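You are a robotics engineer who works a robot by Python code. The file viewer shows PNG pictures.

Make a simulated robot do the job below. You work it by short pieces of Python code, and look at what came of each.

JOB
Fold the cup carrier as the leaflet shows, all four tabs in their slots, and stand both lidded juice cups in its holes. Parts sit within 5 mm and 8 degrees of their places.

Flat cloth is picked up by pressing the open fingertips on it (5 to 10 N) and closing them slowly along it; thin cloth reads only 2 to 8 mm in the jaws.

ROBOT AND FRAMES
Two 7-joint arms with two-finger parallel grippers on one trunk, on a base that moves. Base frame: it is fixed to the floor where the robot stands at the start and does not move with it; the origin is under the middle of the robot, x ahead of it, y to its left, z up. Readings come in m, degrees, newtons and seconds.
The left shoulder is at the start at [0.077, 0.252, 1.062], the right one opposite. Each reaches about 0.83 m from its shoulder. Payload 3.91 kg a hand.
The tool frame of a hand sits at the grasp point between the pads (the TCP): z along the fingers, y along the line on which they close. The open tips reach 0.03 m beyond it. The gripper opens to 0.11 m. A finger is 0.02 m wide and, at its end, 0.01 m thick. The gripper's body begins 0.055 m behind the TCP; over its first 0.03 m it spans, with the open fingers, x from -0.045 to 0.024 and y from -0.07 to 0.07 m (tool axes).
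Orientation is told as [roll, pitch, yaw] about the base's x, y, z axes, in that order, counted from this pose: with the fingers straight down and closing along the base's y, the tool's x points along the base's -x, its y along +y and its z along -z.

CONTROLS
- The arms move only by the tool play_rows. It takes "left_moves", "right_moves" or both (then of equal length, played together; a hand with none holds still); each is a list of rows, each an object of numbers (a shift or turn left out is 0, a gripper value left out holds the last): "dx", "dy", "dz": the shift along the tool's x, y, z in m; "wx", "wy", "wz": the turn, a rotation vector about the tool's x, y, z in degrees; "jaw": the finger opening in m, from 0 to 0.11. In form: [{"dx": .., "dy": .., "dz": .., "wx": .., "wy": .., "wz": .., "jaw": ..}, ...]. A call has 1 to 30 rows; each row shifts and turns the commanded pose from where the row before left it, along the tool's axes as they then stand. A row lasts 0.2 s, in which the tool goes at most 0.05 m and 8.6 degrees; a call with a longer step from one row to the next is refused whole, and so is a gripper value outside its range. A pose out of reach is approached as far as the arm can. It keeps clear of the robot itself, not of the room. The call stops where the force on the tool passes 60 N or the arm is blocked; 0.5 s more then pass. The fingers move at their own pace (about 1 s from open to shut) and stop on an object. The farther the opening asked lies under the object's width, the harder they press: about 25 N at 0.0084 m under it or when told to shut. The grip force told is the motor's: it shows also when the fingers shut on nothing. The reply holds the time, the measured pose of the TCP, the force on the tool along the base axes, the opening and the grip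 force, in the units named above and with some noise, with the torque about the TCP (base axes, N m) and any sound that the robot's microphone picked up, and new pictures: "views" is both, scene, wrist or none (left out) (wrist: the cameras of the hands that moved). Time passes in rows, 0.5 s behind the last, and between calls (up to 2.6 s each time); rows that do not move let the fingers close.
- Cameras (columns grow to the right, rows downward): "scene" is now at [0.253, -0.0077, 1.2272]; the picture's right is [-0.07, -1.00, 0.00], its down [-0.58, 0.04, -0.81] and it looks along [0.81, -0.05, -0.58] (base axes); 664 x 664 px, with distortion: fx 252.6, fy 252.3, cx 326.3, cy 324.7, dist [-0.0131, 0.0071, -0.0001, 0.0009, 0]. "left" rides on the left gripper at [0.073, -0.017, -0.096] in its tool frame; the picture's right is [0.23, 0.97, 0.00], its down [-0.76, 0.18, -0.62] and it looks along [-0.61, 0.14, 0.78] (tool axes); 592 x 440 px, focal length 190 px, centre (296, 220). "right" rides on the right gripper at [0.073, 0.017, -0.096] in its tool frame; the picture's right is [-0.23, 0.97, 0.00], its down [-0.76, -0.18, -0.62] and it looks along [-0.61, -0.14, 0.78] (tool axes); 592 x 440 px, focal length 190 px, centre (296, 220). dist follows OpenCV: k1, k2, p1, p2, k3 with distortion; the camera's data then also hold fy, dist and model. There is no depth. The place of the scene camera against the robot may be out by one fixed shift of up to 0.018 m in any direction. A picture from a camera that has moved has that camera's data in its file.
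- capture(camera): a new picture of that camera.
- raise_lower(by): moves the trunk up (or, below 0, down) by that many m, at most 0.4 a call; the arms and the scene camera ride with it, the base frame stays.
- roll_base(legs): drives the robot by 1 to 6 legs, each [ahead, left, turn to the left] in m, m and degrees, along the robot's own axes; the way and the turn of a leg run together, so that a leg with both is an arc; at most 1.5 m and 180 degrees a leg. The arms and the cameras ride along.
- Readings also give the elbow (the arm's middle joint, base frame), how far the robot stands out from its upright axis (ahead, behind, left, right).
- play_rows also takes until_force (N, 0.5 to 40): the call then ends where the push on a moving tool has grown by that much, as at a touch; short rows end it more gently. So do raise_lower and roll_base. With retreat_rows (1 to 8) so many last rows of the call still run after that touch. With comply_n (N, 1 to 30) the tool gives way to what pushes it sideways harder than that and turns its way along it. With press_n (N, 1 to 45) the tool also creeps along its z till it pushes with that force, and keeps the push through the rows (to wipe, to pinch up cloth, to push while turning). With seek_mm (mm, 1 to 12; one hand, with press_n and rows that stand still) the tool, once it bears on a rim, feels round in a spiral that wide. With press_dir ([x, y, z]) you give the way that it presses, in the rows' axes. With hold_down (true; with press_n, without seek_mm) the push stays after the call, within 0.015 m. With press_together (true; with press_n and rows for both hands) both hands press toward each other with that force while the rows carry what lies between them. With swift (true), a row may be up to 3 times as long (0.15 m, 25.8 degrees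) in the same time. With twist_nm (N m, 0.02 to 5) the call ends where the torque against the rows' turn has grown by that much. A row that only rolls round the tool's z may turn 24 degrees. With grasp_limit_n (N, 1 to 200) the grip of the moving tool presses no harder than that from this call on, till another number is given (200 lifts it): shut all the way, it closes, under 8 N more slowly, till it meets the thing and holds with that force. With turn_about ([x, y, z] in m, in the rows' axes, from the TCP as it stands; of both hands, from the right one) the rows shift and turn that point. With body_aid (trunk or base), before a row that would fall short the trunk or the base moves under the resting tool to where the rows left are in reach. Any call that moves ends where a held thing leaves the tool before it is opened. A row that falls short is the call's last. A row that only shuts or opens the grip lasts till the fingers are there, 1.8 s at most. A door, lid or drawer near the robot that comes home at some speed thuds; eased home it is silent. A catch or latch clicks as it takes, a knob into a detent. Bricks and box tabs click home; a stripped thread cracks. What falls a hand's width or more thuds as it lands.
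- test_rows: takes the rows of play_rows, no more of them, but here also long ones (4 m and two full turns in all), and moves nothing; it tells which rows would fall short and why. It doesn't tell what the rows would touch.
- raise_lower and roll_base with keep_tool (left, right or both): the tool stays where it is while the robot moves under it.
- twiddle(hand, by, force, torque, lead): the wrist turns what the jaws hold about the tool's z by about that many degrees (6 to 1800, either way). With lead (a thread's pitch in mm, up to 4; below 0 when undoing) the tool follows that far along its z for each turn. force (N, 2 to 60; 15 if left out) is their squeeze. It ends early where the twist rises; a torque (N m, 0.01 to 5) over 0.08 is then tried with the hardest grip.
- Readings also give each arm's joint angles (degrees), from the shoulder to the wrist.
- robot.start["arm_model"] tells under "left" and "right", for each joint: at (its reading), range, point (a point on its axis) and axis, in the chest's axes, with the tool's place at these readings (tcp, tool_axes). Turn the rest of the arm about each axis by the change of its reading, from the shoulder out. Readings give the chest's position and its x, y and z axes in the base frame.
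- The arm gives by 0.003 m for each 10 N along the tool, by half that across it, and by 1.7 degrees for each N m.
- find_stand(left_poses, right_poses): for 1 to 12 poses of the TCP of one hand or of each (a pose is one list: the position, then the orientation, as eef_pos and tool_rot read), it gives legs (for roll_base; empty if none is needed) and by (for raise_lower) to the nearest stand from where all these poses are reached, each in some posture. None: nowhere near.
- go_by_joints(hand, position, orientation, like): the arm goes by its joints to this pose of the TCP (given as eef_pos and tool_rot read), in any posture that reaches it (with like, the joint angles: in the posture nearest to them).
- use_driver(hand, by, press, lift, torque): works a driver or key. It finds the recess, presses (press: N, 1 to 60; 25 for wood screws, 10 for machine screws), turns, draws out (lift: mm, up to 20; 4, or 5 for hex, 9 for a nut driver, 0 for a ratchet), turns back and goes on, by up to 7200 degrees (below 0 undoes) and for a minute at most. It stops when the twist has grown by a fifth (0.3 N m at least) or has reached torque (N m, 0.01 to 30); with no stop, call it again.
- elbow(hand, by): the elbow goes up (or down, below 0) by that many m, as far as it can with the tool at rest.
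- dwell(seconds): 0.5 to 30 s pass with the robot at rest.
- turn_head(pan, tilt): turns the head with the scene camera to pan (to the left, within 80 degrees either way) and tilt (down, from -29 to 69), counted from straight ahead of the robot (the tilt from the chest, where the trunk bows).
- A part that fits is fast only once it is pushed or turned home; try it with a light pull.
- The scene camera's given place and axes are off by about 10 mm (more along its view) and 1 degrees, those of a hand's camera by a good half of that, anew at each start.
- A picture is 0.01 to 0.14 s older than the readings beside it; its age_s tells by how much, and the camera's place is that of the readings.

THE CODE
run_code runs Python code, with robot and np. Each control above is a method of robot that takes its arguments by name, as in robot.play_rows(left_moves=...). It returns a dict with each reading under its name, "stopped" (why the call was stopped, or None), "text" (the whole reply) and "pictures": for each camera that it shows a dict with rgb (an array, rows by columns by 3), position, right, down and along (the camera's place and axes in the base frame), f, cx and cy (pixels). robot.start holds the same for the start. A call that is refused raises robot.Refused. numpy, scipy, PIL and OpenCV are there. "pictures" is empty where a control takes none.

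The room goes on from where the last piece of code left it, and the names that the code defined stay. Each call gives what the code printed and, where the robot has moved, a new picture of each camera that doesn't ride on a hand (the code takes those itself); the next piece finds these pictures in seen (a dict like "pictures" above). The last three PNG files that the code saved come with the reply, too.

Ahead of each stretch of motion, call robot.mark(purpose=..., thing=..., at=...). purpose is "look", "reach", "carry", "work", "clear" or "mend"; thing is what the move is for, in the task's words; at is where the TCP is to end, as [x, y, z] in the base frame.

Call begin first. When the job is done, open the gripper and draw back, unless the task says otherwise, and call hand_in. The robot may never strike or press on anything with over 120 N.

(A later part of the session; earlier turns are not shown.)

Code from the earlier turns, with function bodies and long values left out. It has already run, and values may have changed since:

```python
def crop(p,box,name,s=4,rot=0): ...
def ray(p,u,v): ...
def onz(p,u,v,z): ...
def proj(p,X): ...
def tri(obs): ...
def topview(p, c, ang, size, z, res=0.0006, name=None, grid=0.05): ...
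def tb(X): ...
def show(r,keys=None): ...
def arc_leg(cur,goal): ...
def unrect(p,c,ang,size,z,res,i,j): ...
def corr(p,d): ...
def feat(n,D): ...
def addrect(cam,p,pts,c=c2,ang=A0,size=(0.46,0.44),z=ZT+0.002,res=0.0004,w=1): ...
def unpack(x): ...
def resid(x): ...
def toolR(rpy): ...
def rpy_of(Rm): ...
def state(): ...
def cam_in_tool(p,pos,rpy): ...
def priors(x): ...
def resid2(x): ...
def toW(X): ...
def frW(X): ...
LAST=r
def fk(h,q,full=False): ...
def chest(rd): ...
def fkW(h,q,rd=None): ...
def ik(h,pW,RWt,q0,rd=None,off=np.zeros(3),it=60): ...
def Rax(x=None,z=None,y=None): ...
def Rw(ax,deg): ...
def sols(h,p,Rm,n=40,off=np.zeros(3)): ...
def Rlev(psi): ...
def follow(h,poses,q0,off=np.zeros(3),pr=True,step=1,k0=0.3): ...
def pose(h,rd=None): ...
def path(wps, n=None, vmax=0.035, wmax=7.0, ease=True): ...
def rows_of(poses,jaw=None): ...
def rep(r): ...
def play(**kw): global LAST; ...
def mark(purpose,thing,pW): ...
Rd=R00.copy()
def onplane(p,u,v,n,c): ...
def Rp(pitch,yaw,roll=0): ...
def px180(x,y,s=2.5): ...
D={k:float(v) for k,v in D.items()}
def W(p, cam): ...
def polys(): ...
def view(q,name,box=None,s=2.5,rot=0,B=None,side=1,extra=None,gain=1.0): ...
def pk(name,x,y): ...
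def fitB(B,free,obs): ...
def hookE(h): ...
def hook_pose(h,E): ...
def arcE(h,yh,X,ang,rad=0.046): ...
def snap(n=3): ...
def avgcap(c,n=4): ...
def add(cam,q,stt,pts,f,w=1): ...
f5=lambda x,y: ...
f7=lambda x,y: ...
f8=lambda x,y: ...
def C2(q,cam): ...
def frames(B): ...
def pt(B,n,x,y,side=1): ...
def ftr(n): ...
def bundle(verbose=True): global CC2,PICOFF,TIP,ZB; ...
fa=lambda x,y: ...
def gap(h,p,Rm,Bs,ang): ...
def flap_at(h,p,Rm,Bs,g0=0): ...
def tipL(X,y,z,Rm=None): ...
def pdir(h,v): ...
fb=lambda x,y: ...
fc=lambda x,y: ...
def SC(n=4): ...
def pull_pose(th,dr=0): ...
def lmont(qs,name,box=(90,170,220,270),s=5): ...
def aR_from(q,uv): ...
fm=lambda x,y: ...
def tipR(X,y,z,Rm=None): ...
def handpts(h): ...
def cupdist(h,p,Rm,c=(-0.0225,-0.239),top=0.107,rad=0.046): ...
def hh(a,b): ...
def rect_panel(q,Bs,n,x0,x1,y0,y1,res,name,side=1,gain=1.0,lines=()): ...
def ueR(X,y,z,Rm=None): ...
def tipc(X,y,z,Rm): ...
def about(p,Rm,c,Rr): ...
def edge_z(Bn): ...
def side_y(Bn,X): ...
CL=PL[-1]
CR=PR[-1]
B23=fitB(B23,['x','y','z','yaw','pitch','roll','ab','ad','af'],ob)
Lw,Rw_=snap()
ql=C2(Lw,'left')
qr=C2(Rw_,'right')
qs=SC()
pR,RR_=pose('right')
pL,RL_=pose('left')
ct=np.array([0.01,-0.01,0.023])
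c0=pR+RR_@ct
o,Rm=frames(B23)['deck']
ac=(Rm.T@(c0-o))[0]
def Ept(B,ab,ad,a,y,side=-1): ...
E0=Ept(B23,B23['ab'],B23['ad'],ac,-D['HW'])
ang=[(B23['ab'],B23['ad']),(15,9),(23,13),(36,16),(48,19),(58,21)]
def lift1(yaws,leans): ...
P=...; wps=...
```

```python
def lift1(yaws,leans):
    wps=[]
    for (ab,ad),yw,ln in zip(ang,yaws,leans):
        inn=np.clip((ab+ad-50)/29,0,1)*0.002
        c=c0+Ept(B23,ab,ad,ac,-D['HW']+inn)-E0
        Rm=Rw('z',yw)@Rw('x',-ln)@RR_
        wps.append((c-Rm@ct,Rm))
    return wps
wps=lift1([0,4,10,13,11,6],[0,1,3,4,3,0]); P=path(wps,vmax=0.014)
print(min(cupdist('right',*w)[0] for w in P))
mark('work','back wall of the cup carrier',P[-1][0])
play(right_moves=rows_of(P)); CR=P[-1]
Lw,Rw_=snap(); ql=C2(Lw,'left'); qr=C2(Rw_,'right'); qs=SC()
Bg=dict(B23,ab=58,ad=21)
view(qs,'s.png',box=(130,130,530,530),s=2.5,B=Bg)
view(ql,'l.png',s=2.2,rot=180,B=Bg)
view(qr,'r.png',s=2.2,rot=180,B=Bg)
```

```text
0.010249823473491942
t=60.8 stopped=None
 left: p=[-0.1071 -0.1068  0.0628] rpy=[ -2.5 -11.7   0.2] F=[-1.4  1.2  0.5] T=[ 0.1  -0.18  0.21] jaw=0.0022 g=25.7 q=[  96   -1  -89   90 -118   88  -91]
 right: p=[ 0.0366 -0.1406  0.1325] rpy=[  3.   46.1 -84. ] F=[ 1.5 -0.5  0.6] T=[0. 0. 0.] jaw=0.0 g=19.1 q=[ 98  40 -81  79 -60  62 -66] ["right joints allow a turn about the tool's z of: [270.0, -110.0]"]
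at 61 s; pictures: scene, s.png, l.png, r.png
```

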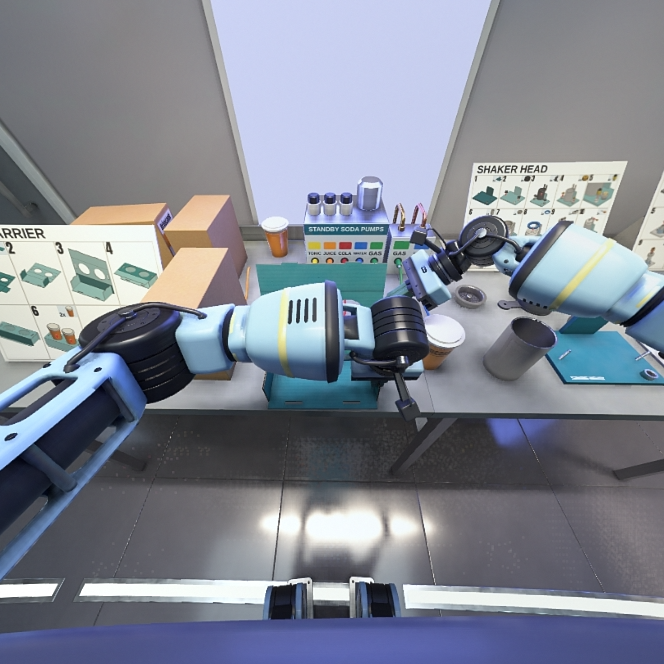

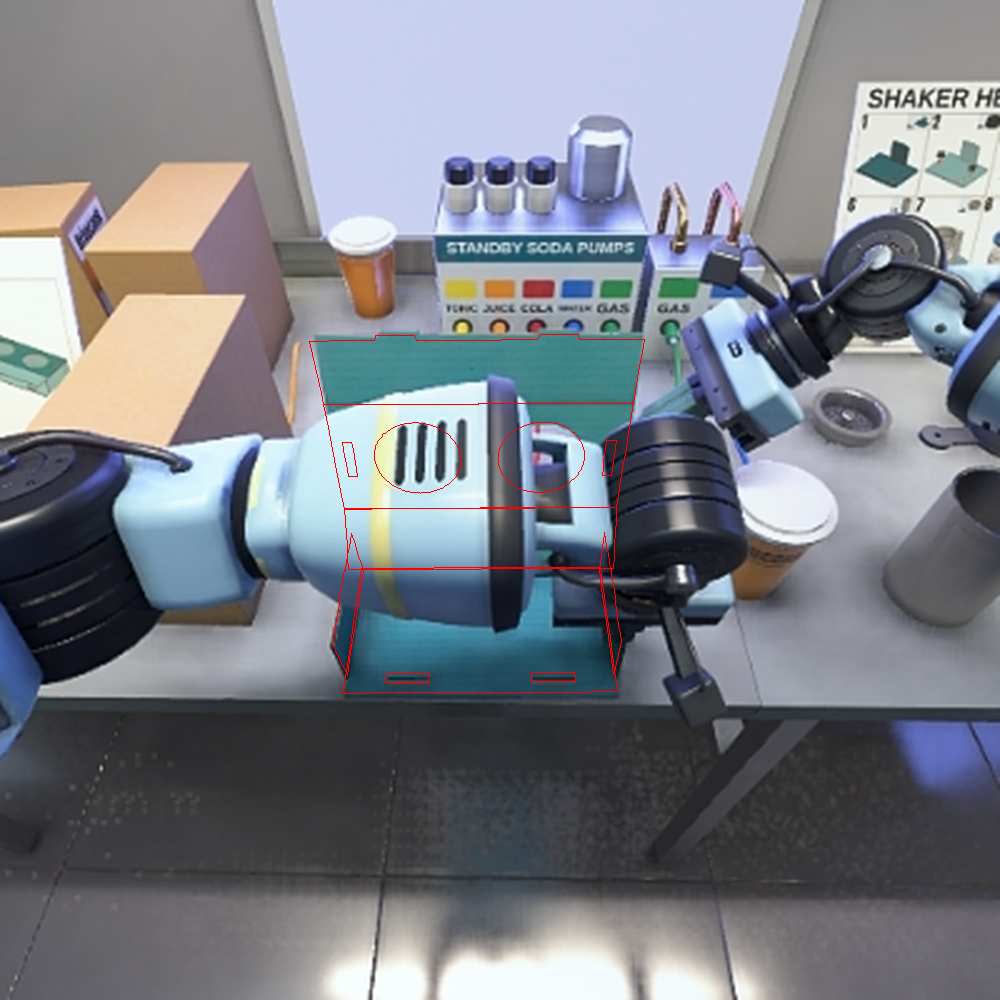

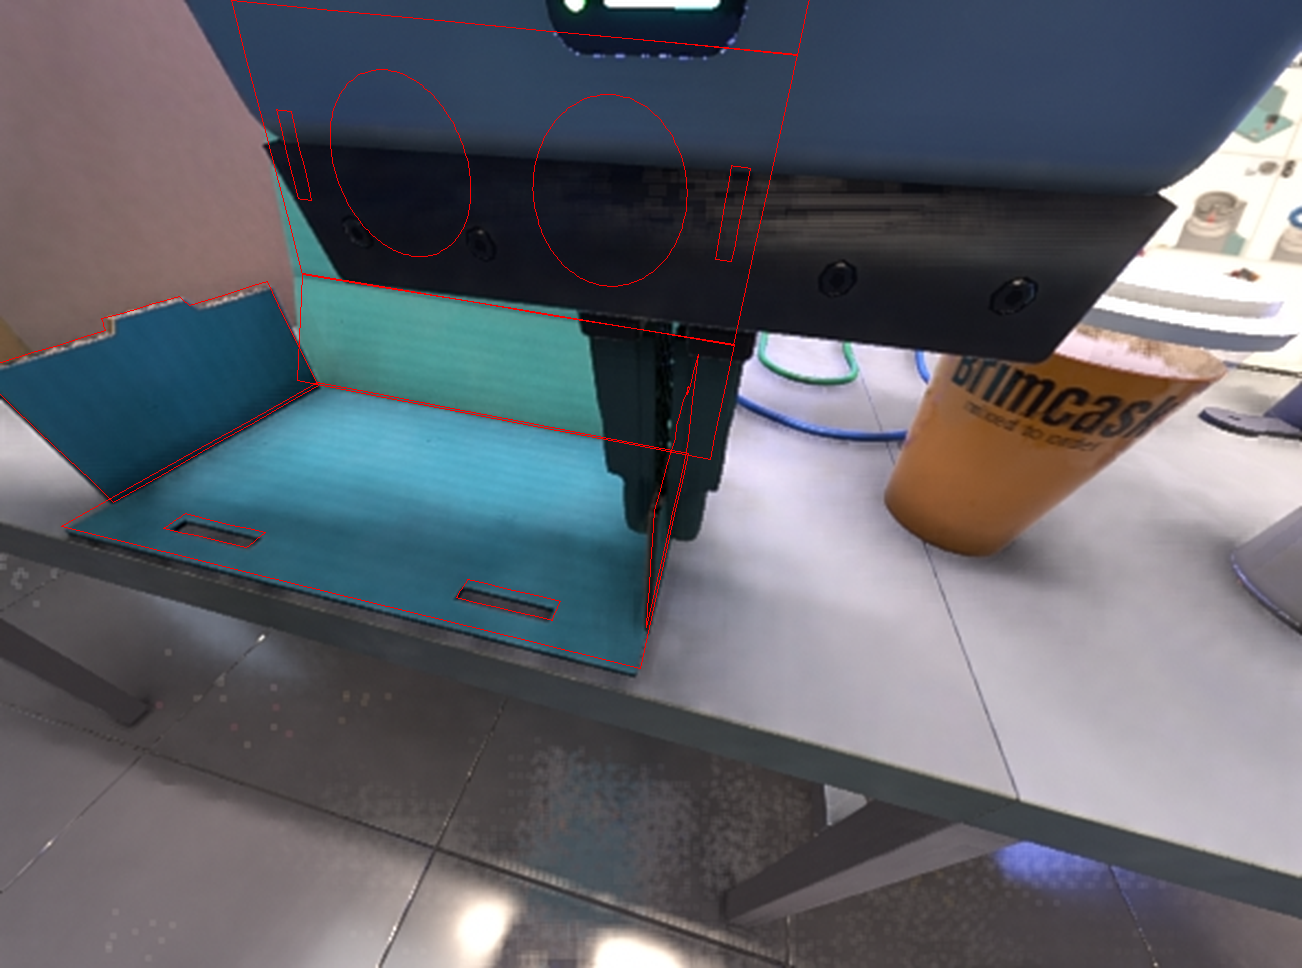

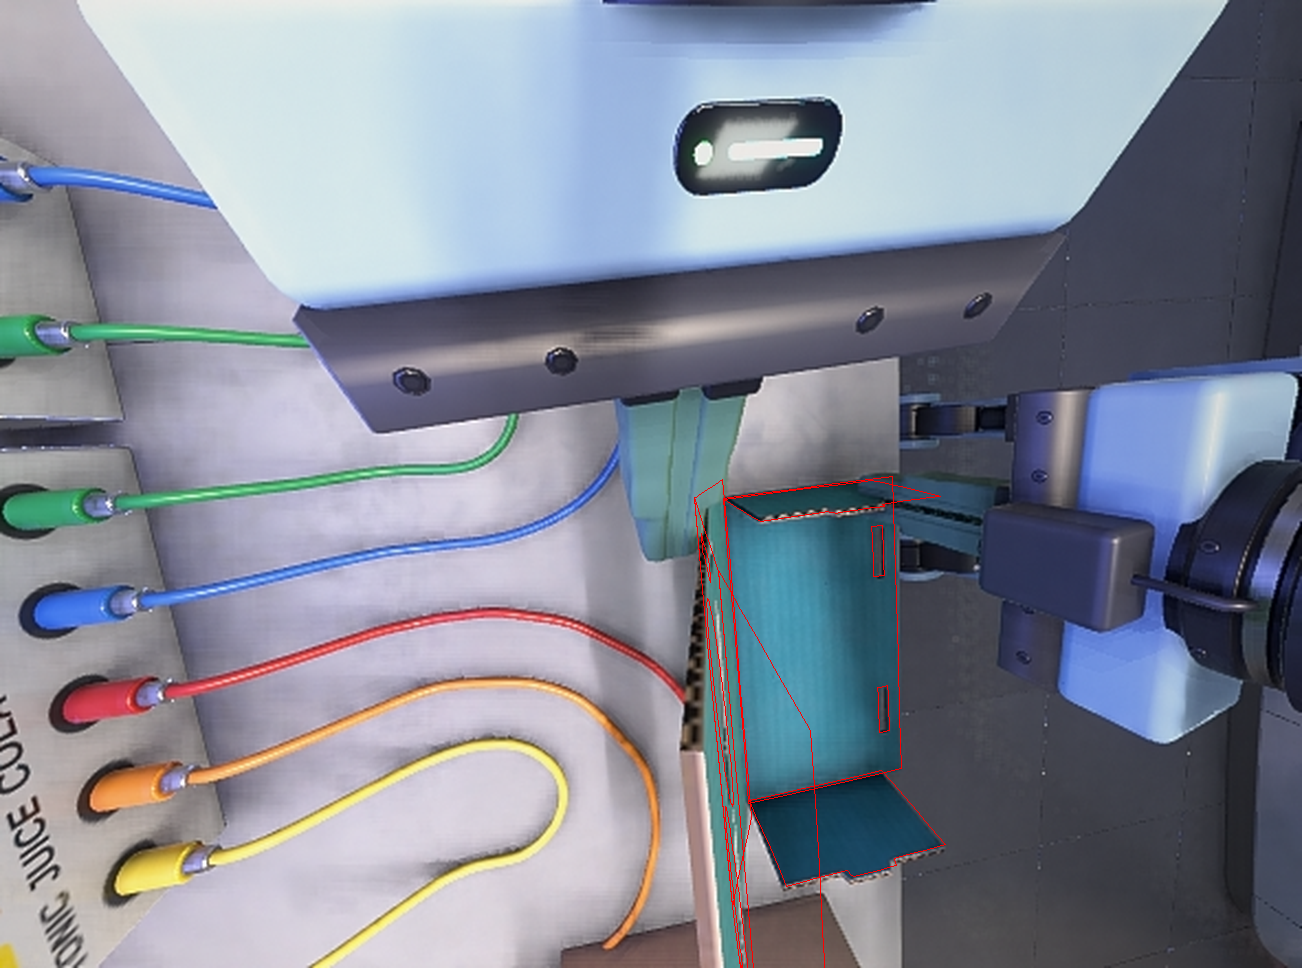

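```python
def fingerpts():
    pts=[]
    for sx in (-1,1):
        for sy in (-1,1):
            for z in np.arange(0.003,0.0311,0.0005): pts.append([sx*0.01,sy*0.01,z])
            for z in np.arange(-0.055,0.0031,0.0005): pts.append([sx*0.01,sy*0.0155,z])
    return np.array(pts)
FP=fingerpts()
def RRl(lean,psi): return Rw('z',psi-90)@Rw('y',lean)@Rd
print(RRl(46,6).round(2),'\n',pose('right')[1].round(2))
def touch(B,p,Rm):
    # gap between finger and the outer face of deck/front (coplanar), and the nearest finger point
    o,F=frames(B)['deck']; X=(p+FP@Rm.T-o)@F
    ok=(X[:,1]>-D['HW'])&(X[:,0]<0.167)
    g=np.where(ok,-X[:,2]-D['TH']/2,9); i=g.argmin(); return g[i],i,X[i]
def roll_sim(B,sched,a0,ytip,n=12):
    # sched: (ab,ad,lean,psi); no-slip rolling
    S=np.array(sched,float); t=np.linspace(0,len(S)-1,(len(S)-1)*n+1)
    SS=np.array([np.interp(t,np.arange(len(S)),S[:,k]) for k in range(4)]).T
    out=[]
    for k,(ab,ad,ln,ps) in enumerate(SS):
        Bk=dict(B,ab=ab,ad=ad); Rm=RRl(ln,ps); o,F=frames(Bk)['deck']
        if k==0:
            p=o+F@[a0,ytip,-0.03]-Rm@[0,0,0.031]
            for it in range(8):
                g,i,Xd=touch(Bk,p,Rm); p=p+F[:,2]*g+F[:,0]*(a0-Xd[0])
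        else: p=o+F@Xd-Rm@FP[i]
        g,i,Xd=touch(Bk,p,Rm); p=p+F[:,2]*g; g,i,Xd=touch(Bk,p,Rm)
        out.append((p,Rm,ab,ad,FP[i].copy(),Xd.copy()))
    return out
sched=[(32,4,46,-8),(45,13,48,-4),(58,20,50,0),(70,22,50,4),(90,27,46,8),(90,45,38,8),(90,62,28,5),(90,80,18,0),(90,90,15,0)]
RS=roll_sim(B23,sched,0.14,-0.086)
for r in RS[::6]: print(r[2:4],r[0].round(3),r[4].round(3),r[5].round(3),np.round(cupdist('right',r[0],r[1])[0],3))
Q=follow('right',[(r[0],r[1]) for r in RS[::6]],[91,21,-78,40,-59,64,-84],step=2)
```

```text
[[-0.07  0.99 -0.08]
 [ 0.69  0.1   0.72]
 [ 0.72  0.   -0.69]] 
 [[-0.07  1.   -0.02]
 [ 0.69  0.07  0.72]
 [ 0.72  0.04 -0.69]]
(np.float64(32.0), np.float64(4.0)) [ 0.164 -0.1    0.081] [ 0.01  -0.016 -0.036] [ 0.14  -0.124 -0.001] 0.073
(np.float64(38.5), np.float64(8.5)) [ 0.141 -0.099  0.107] [ 0.01  -0.016 -0.036] [ 0.14  -0.124 -0.001] 0.06
(np.float64(45.0), np.float64(13.0)) [ 0.115 -0.099  0.129] [ 0.01  -0.016 -0.036] [ 0.14  -0.124 -0.001] 0.055
(np.float64(51.5), np.float64(16.5)) [ 0.087 -0.098  0.145] [ 0.01  -0.016 -0.036] [ 0.14  -0.124 -0.001] 0.054
(np.float64(58.0), np.float64(20.0)) [ 0.058 -0.098  0.157] [ 0.01  -0.016 -0.036] [ 0.14  -0.124 -0.001] 0.056
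(np.float64(64.0), np.float64(21.0)) [ 0.034 -0.097  0.162] [ 0.01  -0.016 -0.036] [ 0.14  -0.124 -0.001] 0.058
(np.float64(70.0), np.float64(22.0)) [ 0.013 -0.097  0.165] [ 0.01  -0.016  0.003] [ 0.115 -0.094 -0.001] 0.057
(np.float64(80.0), np.float64(24.5)) [-0.017 -0.097  0.165] [-0.01  -0.01   0.031] [ 0.08  -0.086 -0.001] 0.059
(np.float64(90.0), np.float64(27.0)) [-0.044 -0.096  0.16 ] [-0.01  -0.01   0.031] [ 0.08  -0.086 -0.001] 0.058
(np.float64(90.0), np.float64(36.0)) [-0.055 -0.094  0.155] [-0.01  -0.01   0.031] [ 0.08  -0.086 -0.001] 0.059
(np.float64(90.0), np.float64(45.0)) [-0.065 -0.092  0.148] [-0.01  -0.01   0.031] [ 0.08  -0.086 -0.001] 0.06
(np.float64(90.0), np.float64(53.5)) [-0.073 -0.09   0.139] [-0.01  -0.01   0.031] [ 0.08  -0.086 -0.001] 0.061
(np.float64(90.0), np.float64(62.0)) [-0.08  -0.087  0.13 ] [-0.01  -0.01   0.031] [ 0.08  -0.086 -0.001] 0.062
(np.float64(90.0), np.float64(71.0)) [-0.086 -0.085  0.119] [-0.01  -0.01   0.031] [ 0.08  -0.086 -0.001] 0.064
(np.float64(90.0), np.float64(80.0)) [-0.089 -0.082  0.107] [-0.01  -0.01   0.031] [ 0.08  -0.086 -0.001] 0.064
(np.float64(90.0), np.float64(85.0)) [-0.09  -0.082  0.1  ] [-0.01  -0.01   0.031] [ 0.08  -0.086 -0.001] 0.062
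(np.float64(90.0), np.float64(90.0)) [-0.09  -0.081  0.093] [-0.01   0.01   0.031] [ 0.06  -0.086 -0.001] 0.061
0 [ 99.   4. -77.  11. -58.  71. -86.] 0.0022 [-0.16 -0.25  0.28]
2 [ 98.  24. -78.  53. -60.  64. -67.] 0.0 [-0.17 -0.37  0.28]
4 [ 98.  33. -77.  74. -61.  61. -60.] 0.0 [-0.2  -0.42  0.28]
6 [ 97.  38. -77.  85. -61.  61. -58.] 0.0 [-0.21 -0.44  0.28]
8 [ 98.  43. -79.  98. -66.  60. -51.] 0.0 [-0.22 -0.47  0.28]
10 [100.  42. -83. 103. -74.  61. -42.] 0.0 [-0.22 -0.46  0.29]
12 [104.  40. -88. 108. -84.  64. -29.] 0.0 [-0.21 -0.45  0.31]
14 [105.  35. -92. 109. -92.  69. -16.] 0.0 [-0.2  -0.43  0.31]
16 [105.  34. -93. 108. -94.  71. -14.] 0.0001 [-0.19 -0.42  0.31]
at 61 s; pictures: none, as the robot has not moved
```

```python
def densehand(h):
    sy=-0.017 if h=='left' else 0.017
    def box(x,y,z,st=0.006): return np.array(np.meshgrid(*[np.linspace(a,b,int(np.ceil((b-a)/st))+1) for a,b in (x,y,z)])).reshape(3,-1).T
    a=np.linspace(0,2*np.pi,24,endpoint=False)
    cyl=lambda r,zs:np.array([[r*np.cos(t),r*np.sin(t),z] for t in a for z in zs])
    return np.r_[box((-.045,.024),(-.07,.07),(-.085,-.055)),box((-.03,.03),(-.066,.066),(-.115,-.085)),box((.055,.105),(sy-.025,sy+.025),(-.13,-.085)),cyl(.042,np.arange(-.16,-.115,.01)),cyl(.055,np.arange(-.24,-.16,.01))]
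DH={h:densehand(h) for h in ('left','right')}
def paneldist(B,X):
    F=frames(B); out={}
    for n,(x0,x1,y0,y1) in dict(back=(0,D['Lb'],-D['HW'],D['HW']),deck=(0,D['Ld'],-D['HW'],D['HW']),front=(0,D['Lf']+0.005,-D['HW'],D['HW']),L=(-0.106,0,0,0.0625),R=(-0.106,0,-0.0625,0)).items():
        o,Rm=F[n]; Y=(X-o)@Rm
        d=np.c_[np.maximum(0,np.maximum(x0-Y[:,0],Y[:,0]-x1)),np.maximum(0,np.maximum(y0-Y[:,1],Y[:,1]-y1)),Y[:,2]]
        out[n]=round(float(np.linalg.norm(d,axis=1).min()),3)
    return out
sched=[(32,4,44,-16),(45,13,48,-8),(58,20,52,0),(70,22,52,4),(90,27,46,8),(90,45,38,8),(90,62,28,5),(90,80,18,0),(90,90,15,0)]
RS=roll_sim(B23,sched,0.135,-0.098)
for r in RS[::6]: print(np.round(r[2:4]),r[0].round(3),r[4].round(3),r[5].round(3),np.round(cupdist('right',r[0],r[1])[0],3),min(paneldist(dict(B23,ab=r[2],ad=r[3]),r[0]+DH['right']@r[1].T).values()))
Q=follow('right',[(r[0],r[1]) for r in RS[::6]],[91,21,-78,40,-59,64,-84],step=2)
# left hold candidates
for Xr in (-0.095,-0.085,-0.078):
  for pit in (35,42):
    w=tipL(B23['x']+Xr,0.01,0.0,Rp(pit,-10))
    print(Xr,pit,w[0].round(3),[ (ad,min(paneldist(dict(B23,ab=90,ad=ad),w[0]+DH['left']@w[1].T).values())) for ad in (27,35,40,45,50)],[round(hh(w,(r[0],r[1])),3) for r in RS[48:66:6]], paneldist(dict(B23,ab=0,ad=0),w[0]+DH['left']@w[1].T))
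```

```text
[32.  4.] [ 0.159 -0.111  0.085] [ 0.01  -0.016 -0.025] [ 0.135 -0.124 -0.001] 0.062 0.018
[38.  8.] [ 0.138 -0.109  0.111] [ 0.01  -0.016 -0.025] [ 0.135 -0.124 -0.001] 0.054 0.015
[45. 13.] [ 0.112 -0.108  0.132] [ 0.01  -0.016 -0.025] [ 0.135 -0.124 -0.001] 0.052 0.014
[52. 16.] [ 0.086 -0.106  0.148] [ 0.01  -0.016 -0.025] [ 0.135 -0.124 -0.001] 0.051 0.014
[58. 20.] [ 0.057 -0.105  0.159] [ 0.01  -0.016 -0.025] [ 0.135 -0.124 -0.001] 0.053 0.014
[64. 21.] [ 0.034 -0.104  0.164] [ 0.01  -0.016 -0.025] [ 0.135 -0.124 -0.001] 0.055 0.014
[70. 22.] [ 0.013 -0.104  0.167] [-0.01  -0.016  0.003] [ 0.102 -0.114 -0.001] 0.055 0.015
[80. 24.] [-0.018 -0.104  0.167] [-0.01  -0.01   0.031] [ 0.083 -0.092 -0.001] 0.058 0.013
[90. 27.] [-0.045 -0.102  0.162] [-0.01  -0.01   0.031] [ 0.083 -0.092 -0.001] 0.059 0.015
[90. 36.] [-0.056 -0.1    0.157] [-0.01  -0.01   0.031] [ 0.083 -0.092 -0.001] 0.059 0.019
[90. 45.] [-0.067 -0.098  0.149] [-0.01  -0.01   0.031] [ 0.083 -0.092 -0.001] 0.059 0.028
[90. 54.] [-0.075 -0.096  0.141] [-0.01  -0.01   0.031] [ 0.083 -0.092 -0.001] 0.06 0.038
[90. 62.] [-0.082 -0.093  0.131] [-0.01  -0.01   0.031] [ 0.083 -0.092 -0.001] 0.061 0.048
[90. 71.] [-0.088 -0.091  0.12 ] [-0.01  -0.01   0.031] [ 0.083 -0.092 -0.001] 0.061 0.059
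[90. 80.] [-0.091 -0.089  0.107] [-0.01  -0.01   0.031] [ 0.083 -0.092 -0.001] 0.059 0.07
[90. 85.] [-0.092 -0.088  0.1  ] [-0.01  -0.01   0.031] [ 0.083 -0.092 -0.001] 0.057 0.076
[90. 90.] [-0.093 -0.087  0.093] [-0.01   0.01   0.031] [ 0.063 -0.093 -0.001] 0.055 0.079
0 [ 97.  17. -81.  40. -63.  58. -65.] 0.0 [-0.17 -0.33  0.27]
2 [ 98.  27. -79.  59. -62.  60. -62.] 0.0001 [-0.18 -0.39  0.28]
4 [ 97.  35. -76.  74. -59.  61. -62.] 0.0 [-0.2  -0.43  0.27]
6 [ 96.  39. -76.  85. -60.  61. -60.] 0.0 [-0.21 -0.45  0.28]
8 [ 98.  44. -79.  98. -65.  61. -52.] 0.0 [-0.23 -0.47  0.29]
10 [100.  43. -83. 104. -73.  62. -43.] 0.0 [-0.22 -0.47  0.3 ]
12 [103.  41. -87. 108. -83.  64. -29.] 0.0 [-0.21 -0.46  0.31]
14 [105.  37. -92. 110. -92.  69. -16.] 0.0 [-0.2  -0.44  0.31]
16 [104.  35. -93. 109. -94.  71. -15.] 0.0001 [-0.19 -0.43  0.31]
-0.095 35 [-0.126  0.012  0.031] [(27, 0.037), (35, 0.037), (40, 0.035), (45, 0.024), (50, 0.009)] [np.float64(0.127), np.float64(0.118), np.float64(0.107)] {'back': 0.134, 'deck': 0.179, 'front': 0.276, 'L': 0.037, 'R': 0.063}
-0.095 42 [-0.13   0.012  0.029] [(27, 0.038), (35, 0.038), (40, 0.038), (45, 0.037), (50, 0.026)] [np.float64(0.137), np.float64(0.126), np.float64(0.114)] {'back': 0.141, 'deck': 0.188, 'front': 0.287, 'L': 0.038, 'R': 0.066}
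-0.085 35 [-0.116  0.012  0.031] [(27, 0.033), (35, 0.033), (40, 0.028), (45, 0.015), (50, 0.003)] [np.float64(0.125), np.float64(0.116), np.float64(0.106)] {'back': 0.127, 'deck': 0.171, 'front': 0.267, 'L': 0.033, 'R': 0.06}
-0.085 42 [-0.12   0.012  0.029] [(27, 0.033), (35, 0.033), (40, 0.033), (45, 0.031), (50, 0.02)] [np.float64(0.133), np.float64(0.123), np.float64(0.112)] {'back': 0.134, 'deck': 0.18, 'front': 0.277, 'L': 0.033, 'R': 0.063}
-0.078 35 [-0.109  0.012  0.031] [(27, 0.03), (35, 0.03), (40, 0.023), (45, 0.01), (50, 0.001)] [np.float64(0.123), np.float64(0.115), np.float64(0.104)] {'back': 0.123, 'deck': 0.165, 'front': 0.26, 'L': 0.03, 'R': 0.059}
-0.078 42 [-0.113  0.012  0.029] [(27, 0.03), (35, 0.03), (40, 0.03), (45, 0.026), (50, 0.016)] [np.float64(0.131), np.float64(0.122), np.float64(0.111)] {'back': 0.129, 'deck': 0.174, 'front': 0.271, 'L': 0.03, 'R': 0.061}
at 61 s; pictures: none, as the robot has not moved
```

```python
pR,RRc=pose('right'); c1=pR+RRc@ct
Eb=Ept(B23,58,21,ac,-D['HW'])
wps=[(pR,RRc)]
for (ab,ad),yw,ln,inn,da in [((48,14),10,3,0.002,0),((38,8),11,4,0.004,0.002),((28,2),4,3,0.006,0.012)]:
    c=c1+Ept(B23,ab,ad,ac+da,-D['HW']+inn)-Eb; Rm=Rw('z',yw)@Rw('x',-ln)@RR_
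    wps.append((c-Rm@ct,Rm))
P=path(wps,vmax=0.02); print(len(P),[round(float(cupdist('right',*w)[0]),3) for w in P],P[-1][0])
mark('work','back wall of the cup carrier',P[-1][0])
play(right_moves=rows_of(P)); CR=P[-1]
Lw,Rw_=snap(); ql=C2(Lw,'left'); qr=C2(Rw_,'right'); qs=SC()
Bg=dict(B23,ab=32,ad=4)
view(ql,'l.png',s=2.2,rot=180,B=Bg)
view(qr,'r.png',s=2.5,rot=180,B=Bg)
```

```text
8 [0.027, 0.026, 0.023, 0.017, 0.011, 0.017, 0.022, 0.025] [ 0.115  -0.133   0.0825]
t=63.0 stopped=None
 left: p=[-0.1067 -0.1068  0.063 ] rpy=[ -2.6 -11.6  -0.3] F=[-0.5  0.5  0.7] T=[ 0.02 -0.02  0.07] jaw=0.0021 g=25.4 q=[  96   -1  -89   90 -117   88  -92]
 right: p=[ 0.1166 -0.1333  0.0824] rpy=[  2.6  43.4 -86.4] F=[ 0.4 -0.4  0.4] T=[-0.02 -0.02 -0.01] jaw=0.0 g=19.3 q=[ 96  22 -80  45 -60  68 -80] ["right joints allow a turn about the tool's z of: [270.0, -90.0]"]
at 63 s; pictures: scene, l.png, r.png
```

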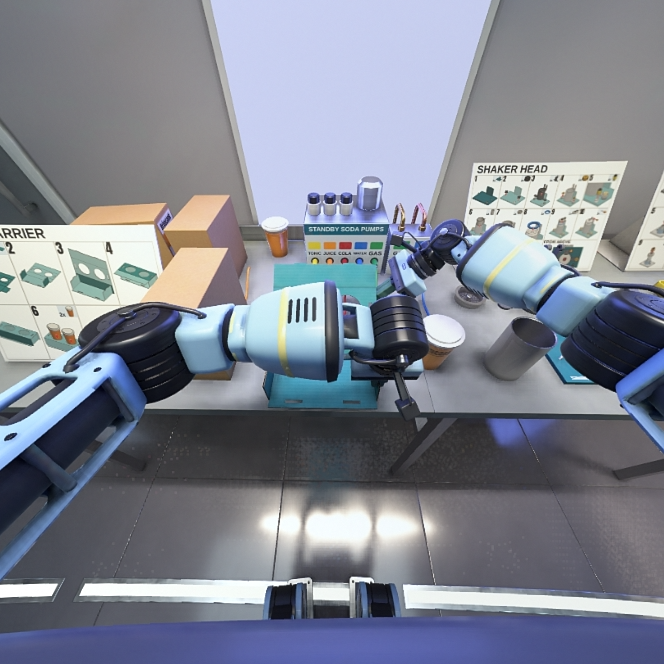

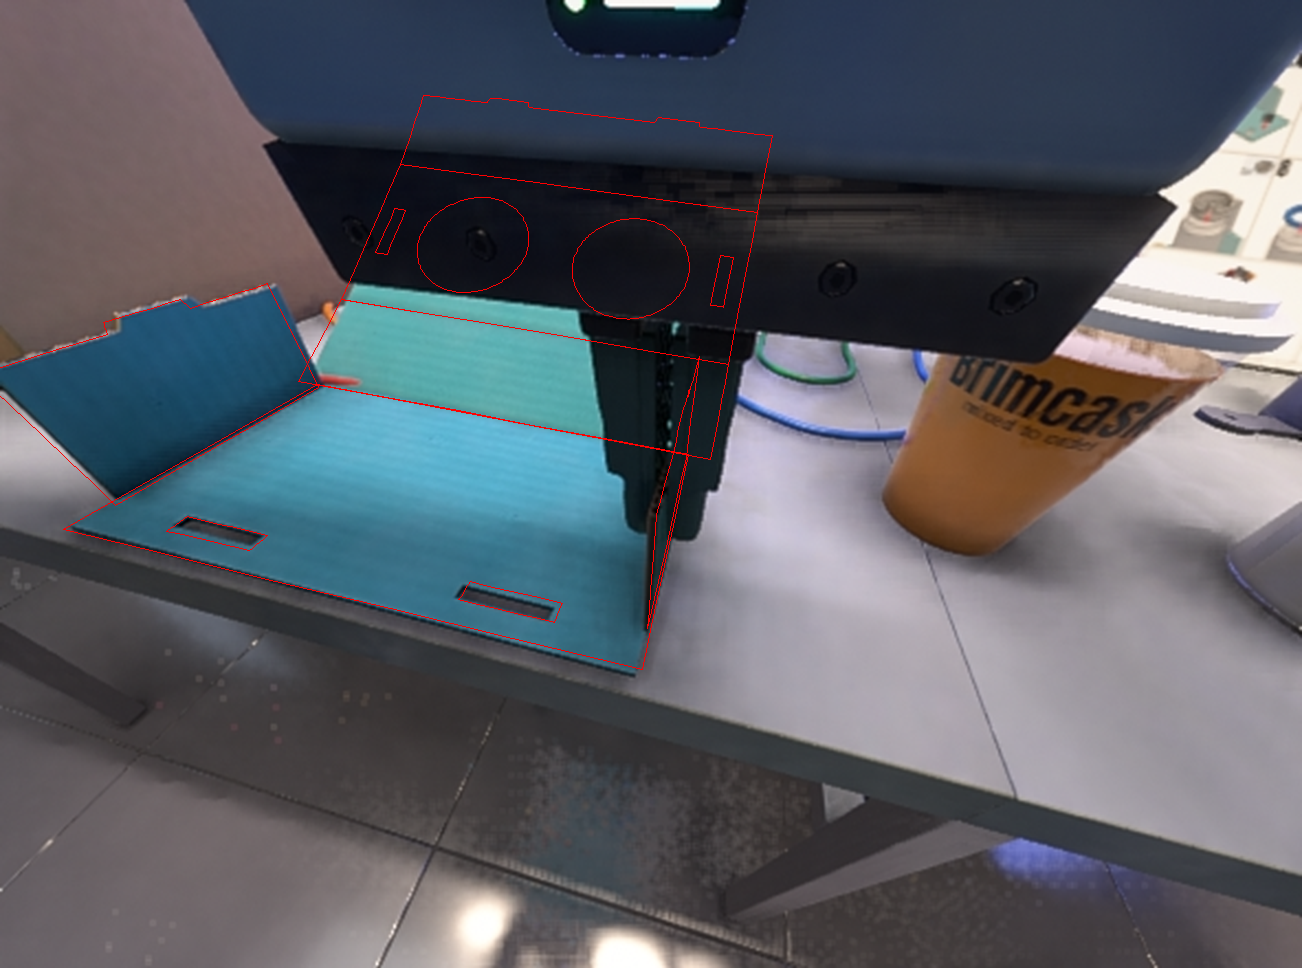

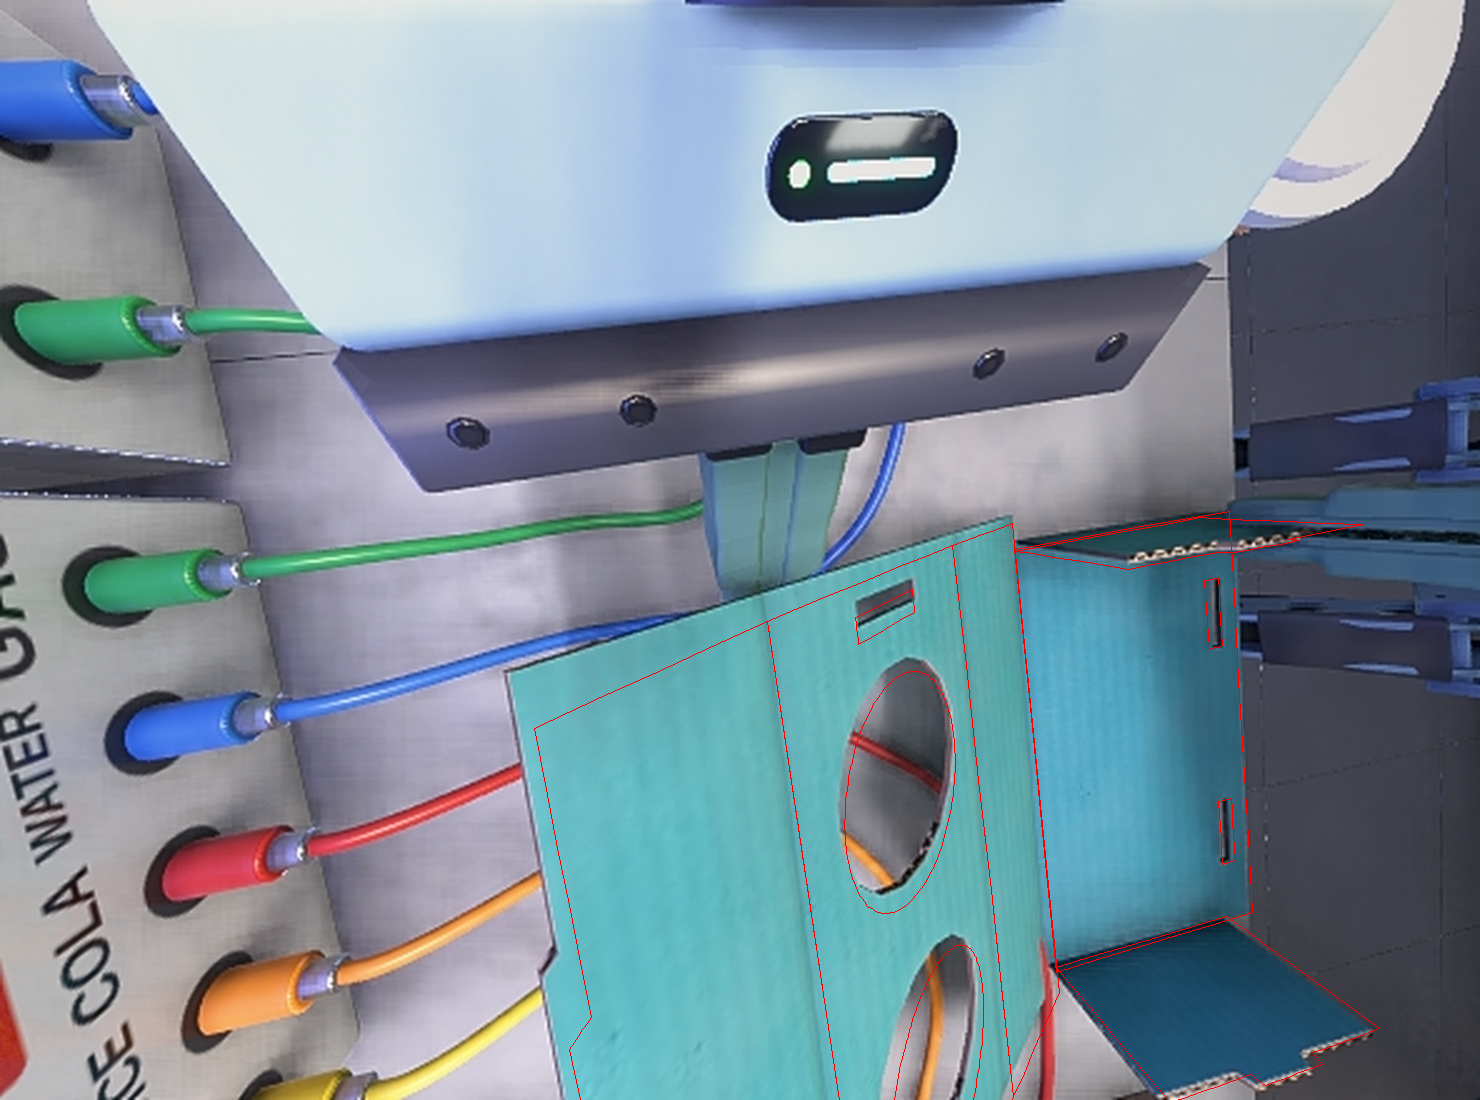

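```python
obs=[(qr,ftr('farR'),px180(509,673)),(qr,ftr('dfR'),px180(762,593)),(qr,ftr('stripR'),px180(1012,517)),(qr,ftr('FL'),px180(1248,912)),(qr,ftr('FR'),px180(1228,513)),
     (ql,ftr('FL'),px180(72,527,2.2)),(ql,ftr('FR'),px180(636,672,2.2))]
B24=fitB(dict(B23,ab=30,ad=3,af=2),['x','y','yaw','ab','ad','af'],obs)
print(touch(B24,*pose('right')))
view(qr,'r.png',s=2.5,rot=180,B=B24)
```

```text
res [-0.3  0.4  0.2 -2.  -1.6 -0.8  0.2 -1.1 -1.6  0.6 -0.9  1.4 -1.9 -0.8]
{'x': -0.0199, 'y': 0.0032, 'yaw': -0.3081, 'aL': 89.1484, 'aR': 92.4, 'ab': 27.3552, 'ad': 9.0804, 'af': -5.882, 'z': -0.0017, 'pitch': -0.4372, 'roll': 0.2866}
(np.float64(-0.002951095182354103), np.int64(355), array([ 0.0928, -0.124 ,  0.0018]))
at 63 s; pictures: r.png
```

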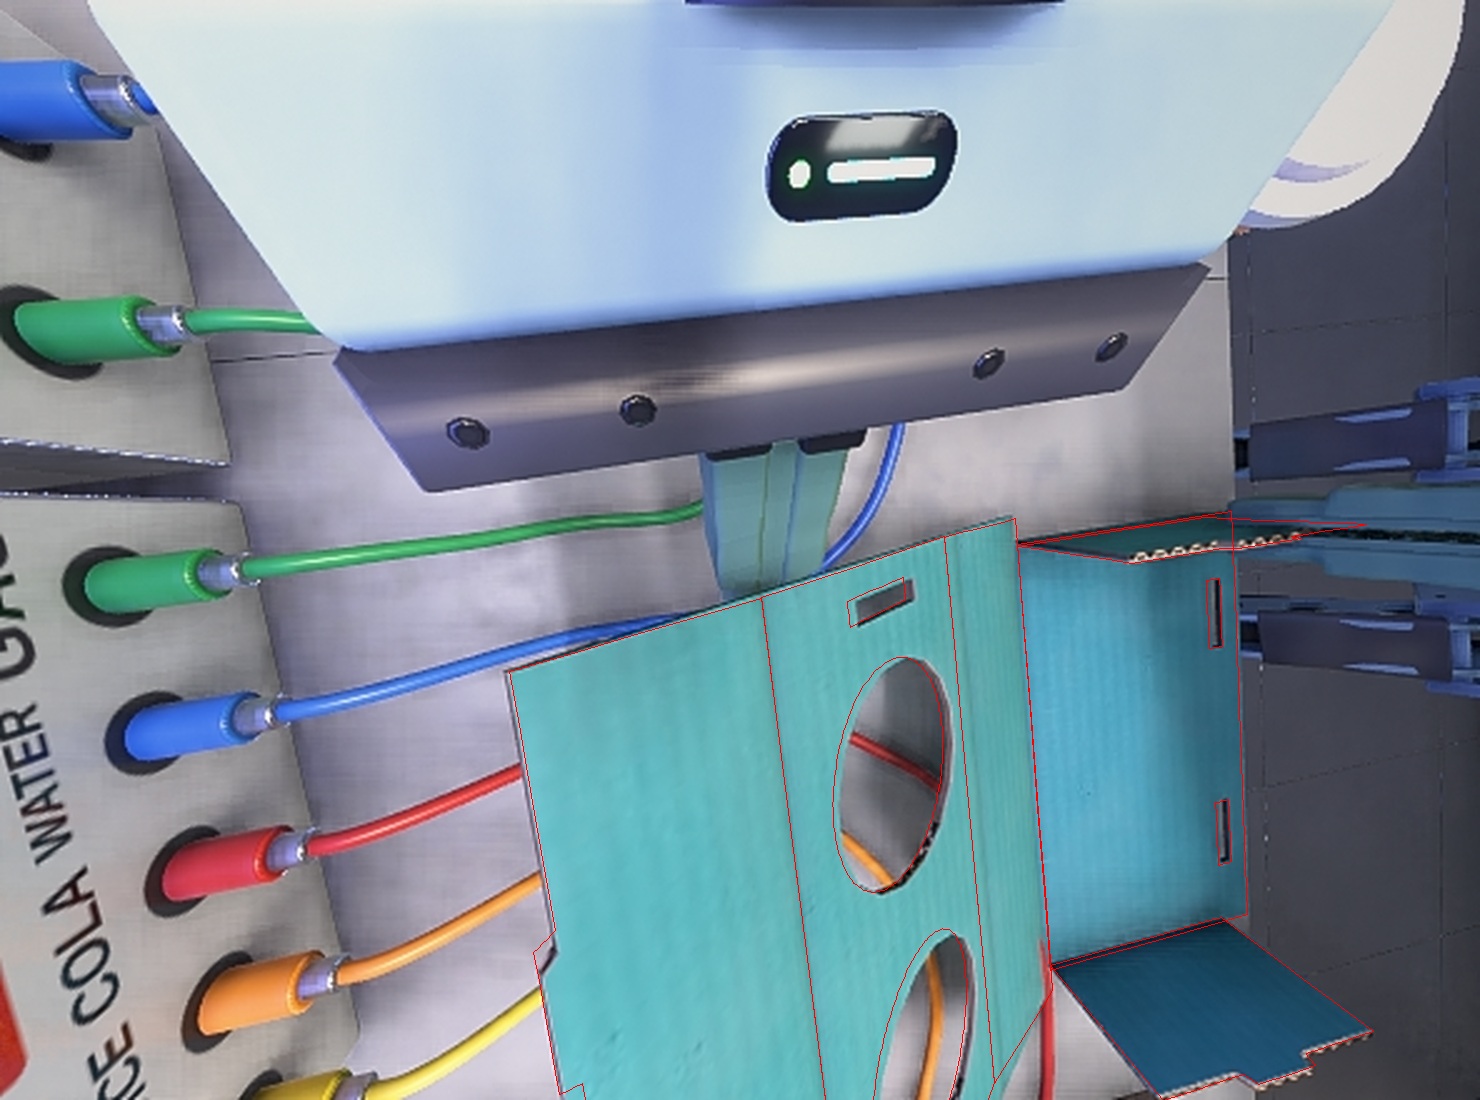

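```python
B24=fitB(dict(B23,ab=30,ad=3,af=2),['x','y','yaw','ab','af'],obs)
print(touch(B24,*pose('right')))
pR,RRc=pose('right'); pL,RLc=pose('left')
Bf=dict(B24,ab=B24['ab']-1.0,ad=2.5)
sched=[(Bf['ab'],2.5,42,-18),(45,13,48,-8),(58,20,52,0),(70,22,52,4),(90,27,46,8),(90,45,38,8),(90,62,28,5),(90,80,18,0),(90,90,15,0)]
RS=roll_sim(Bf,sched,0.135,-0.098)
nrm=frames(Bf)['deck'][1][:,2]
pre=(RS[0][0]-0.007*nrm,RS[0][1])
w1=(pR-0.012*nrm+np.array([0.004,0.003,0]),Rw('z',-3)@RRc)
PR=path([(pR,RRc),w1,pre],n=12)
for w in PR: print(w[0].round(3),round(touch(Bf,*w)[0],4),round(float(cupdist('right',*w)[0]),3),min(paneldist(Bf,w[0]+DH['right']@w[1].T).values()))
Q=follow('right',PR,LAST['right_joint angles'],step=4)
RLq=Rp(38,-10)
hold=tipL(B24['x']-0.085,B24['y']+0.005,0.010,RLq)
wl=[(pL,RLc),(pL+np.array([-0.020,0.001,0.024]),Rp(19,-1)),(np.array([-0.140,-0.085,0.102]),Rp(27,-3)),(np.array([-0.135,-0.025,0.085]),Rp(35,-8)),hold]
PL=path(wl,n=10)
def fpts(jaw):
    X=FP.copy(); X[:,1]+=np.sign(X[:,1])*jaw/2; Y=FP.copy(); Y[:,1]=np.sign(Y[:,1])*jaw/2
    return np.r_[X,Y]
for w in PL: print(w[0].round(3),paneldist(Bf,w[0]+np.r_[DH['left'],fpts(0.05)]@w[1].T),round(float(cupdist('left',*w)[0]),3))
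Q=follow('left',PL,LAST['left_joint angles'],step=2)
```

```text
res [-0.2  0.3  0.2 -1.8 -1.7 -0.7  0.3 -1.1 -1.7  0.6 -0.9  1.5 -1.8 -1. ]
{'x': -0.02, 'y': 0.0032, 'yaw': -0.3562, 'aL': 89.1484, 'aR': 92.4, 'ab': 31.3898, 'ad': 3, 'af': -3.1209, 'z': -0.0017, 'pitch': -0.4372, 'roll': 0.2866}
(np.float64(-0.0019233966491797399), np.int64(355), array([ 0.0924, -0.1238,  0.0008]))
[ 0.117 -0.133  0.082] -0.0054 0.026 0.035
[ 0.121 -0.132  0.077] -0.0001 0.029 0.032
[ 0.126 -0.131  0.073] 0.0022 0.033 0.03
[ 0.131 -0.129  0.072] 0.0038 0.036 0.03
[ 0.136 -0.127  0.071] 0.0053 0.039 0.029
[ 0.142 -0.126  0.071] 0.0065 0.043 0.027
[ 0.147 -0.124  0.07 ] 0.0075 0.047 0.026
[ 0.152 -0.122  0.07 ] 0.0081 0.051 0.024
[ 0.156 -0.121  0.07 ] 0.0086 0.055 0.022
[ 0.16  -0.119  0.069] 0.0083 0.059 0.02
[ 0.163 -0.118  0.069] 0.0082 0.061 0.019
[ 0.165 -0.117  0.069] 0.0076 0.064 0.017
[ 0.167 -0.116  0.069] 0.007 0.066 0.016
0 [ 96.  22. -80.  44. -60.  69. -80.] 0.0 [-0.17 -0.36  0.26]
4 [ 96.  19. -79.  38. -62.  66. -78.] 0.0001 [-0.17 -0.34  0.26]
8 [ 96.  16. -78.  34. -64.  62. -72.] 0.0001 [-0.17 -0.32  0.26]
12 [ 96.  15. -79.  34. -67.  59. -65.] 0.0001 [-0.17 -0.32  0.26]
[-0.107 -0.107  0.063] {'back': 0.078, 'deck': 0.122, 'front': 0.199, 'L': 0.158, 'R': 0.024} 0.043
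[-0.115 -0.107  0.073] {'back': 0.089, 'deck': 0.13, 'front': 0.213, 'L': 0.163, 'R': 0.024} 0.055
[-0.124 -0.106  0.084] {'back': 0.102, 'deck': 0.139, 'front': 0.228, 'L': 0.169, 'R': 0.024} 0.069
[-0.133 -0.101  0.094] {'back': 0.115, 'deck': 0.148, 'front': 0.235, 'L': 0.171, 'R': 0.021} 0.087
[-0.14  -0.087  0.102] {'back': 0.124, 'deck': 0.155, 'front': 0.239, 'L': 0.163, 'R': 0.014} 0.108
[-0.139 -0.067  0.099] {'back': 0.121, 'deck': 0.152, 'front': 0.236, 'L': 0.143, 'R': 0.012} 0.122
[-0.137 -0.041  0.092] {'back': 0.114, 'deck': 0.146, 'front': 0.232, 'L': 0.116, 'R': 0.03} 0.138
[-0.134 -0.021  0.082] {'back': 0.105, 'deck': 0.139, 'front': 0.229, 'L': 0.094, 'R': 0.047} 0.15
[-0.129 -0.007  0.069] {'back': 0.093, 'deck': 0.131, 'front': 0.225, 'L': 0.074, 'R': 0.059} 0.156
[-0.123  0.003  0.054] {'back': 0.079, 'deck': 0.123, 'front': 0.222, 'L': 0.054, 'R': 0.068} 0.16
[-0.117  0.01   0.04 ] {'back': 0.068, 'deck': 0.117, 'front': 0.219, 'L': 0.039, 'R': 0.064} 0.162
0 [  98.   -1.  -92.   90. -115.   86.  -90.] 0.0 [-0.18  0.21  0.26]
2 [ 105.   -2.  -97.   97. -116.   86.  -82.] 0.0001 [-0.17  0.2   0.3 ]
4 [ 111.   -0. -102.  108. -120.   86.  -73.] 0.0001 [-0.17  0.21  0.33]
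6 [ 114.    7. -109.  118. -129.   83.  -69.] 0.0 [-0.17  0.26  0.35]
8 [ 113.   12. -114.  122. -139.   80.  -69.] 0.0 [-0.17  0.29  0.34]
10 [ 109.   15. -117.  121. -146.   77.  -70.] 0.0 [-0.17  0.31  0.32]
at 63 s; pictures: none, as the robot has not moved
```

```python
rr=rows_of(PR)+[{},{}]
rl=[{},{},dict(jaw=0.05),dict(jaw=0.05)]+rows_of(PL,0.05)
mark('reach','base of the cup carrier, to hold it down',hold[0])
play(left_moves=rl,right_moves=rr); CL=PL[-1]; CR=PR[-1]
Lw,Rw_=snap(); ql=C2(Lw,'left'); qr=C2(Rw_,'right'); qs=SC()
view(qs,'s.png',box=(130,130,530,530),s=2.5,B=Bf)
view(ql,'l.png',s=2.5,rot=180,B=Bf)
view(qr,'r.png',s=2.5,rot=180,B=Bf)
```

```text
t=66.1 stopped=None
 left: p=[-0.1167  0.0107  0.0396] rpy=[  0.1 -37.8 -10.1] F=[ 0.2 -0.5 -0.3] T=[ 0.   -0.03 -0.02] jaw=0.0499 g=0.0 q=[  98   20 -106  120 -150   83  -81]
 right: p=[ 0.1652 -0.1142  0.0694] rpy=[  -0.3   41.9 -108.2] F=[ 0.3 -0.4  0. ] T=[ 0.01 -0.01  0.  ] jaw=0.0 g=20.0 q=[ 97  15 -82  35 -64  57 -65] ["left joints allow a turn about the tool's z of: [140.0, -280.0]", "right joints allow a turn about the tool's z of: [250.0, -110.0]"]
at 66 s; pictures: scene, s.png, l.png, r.png
```

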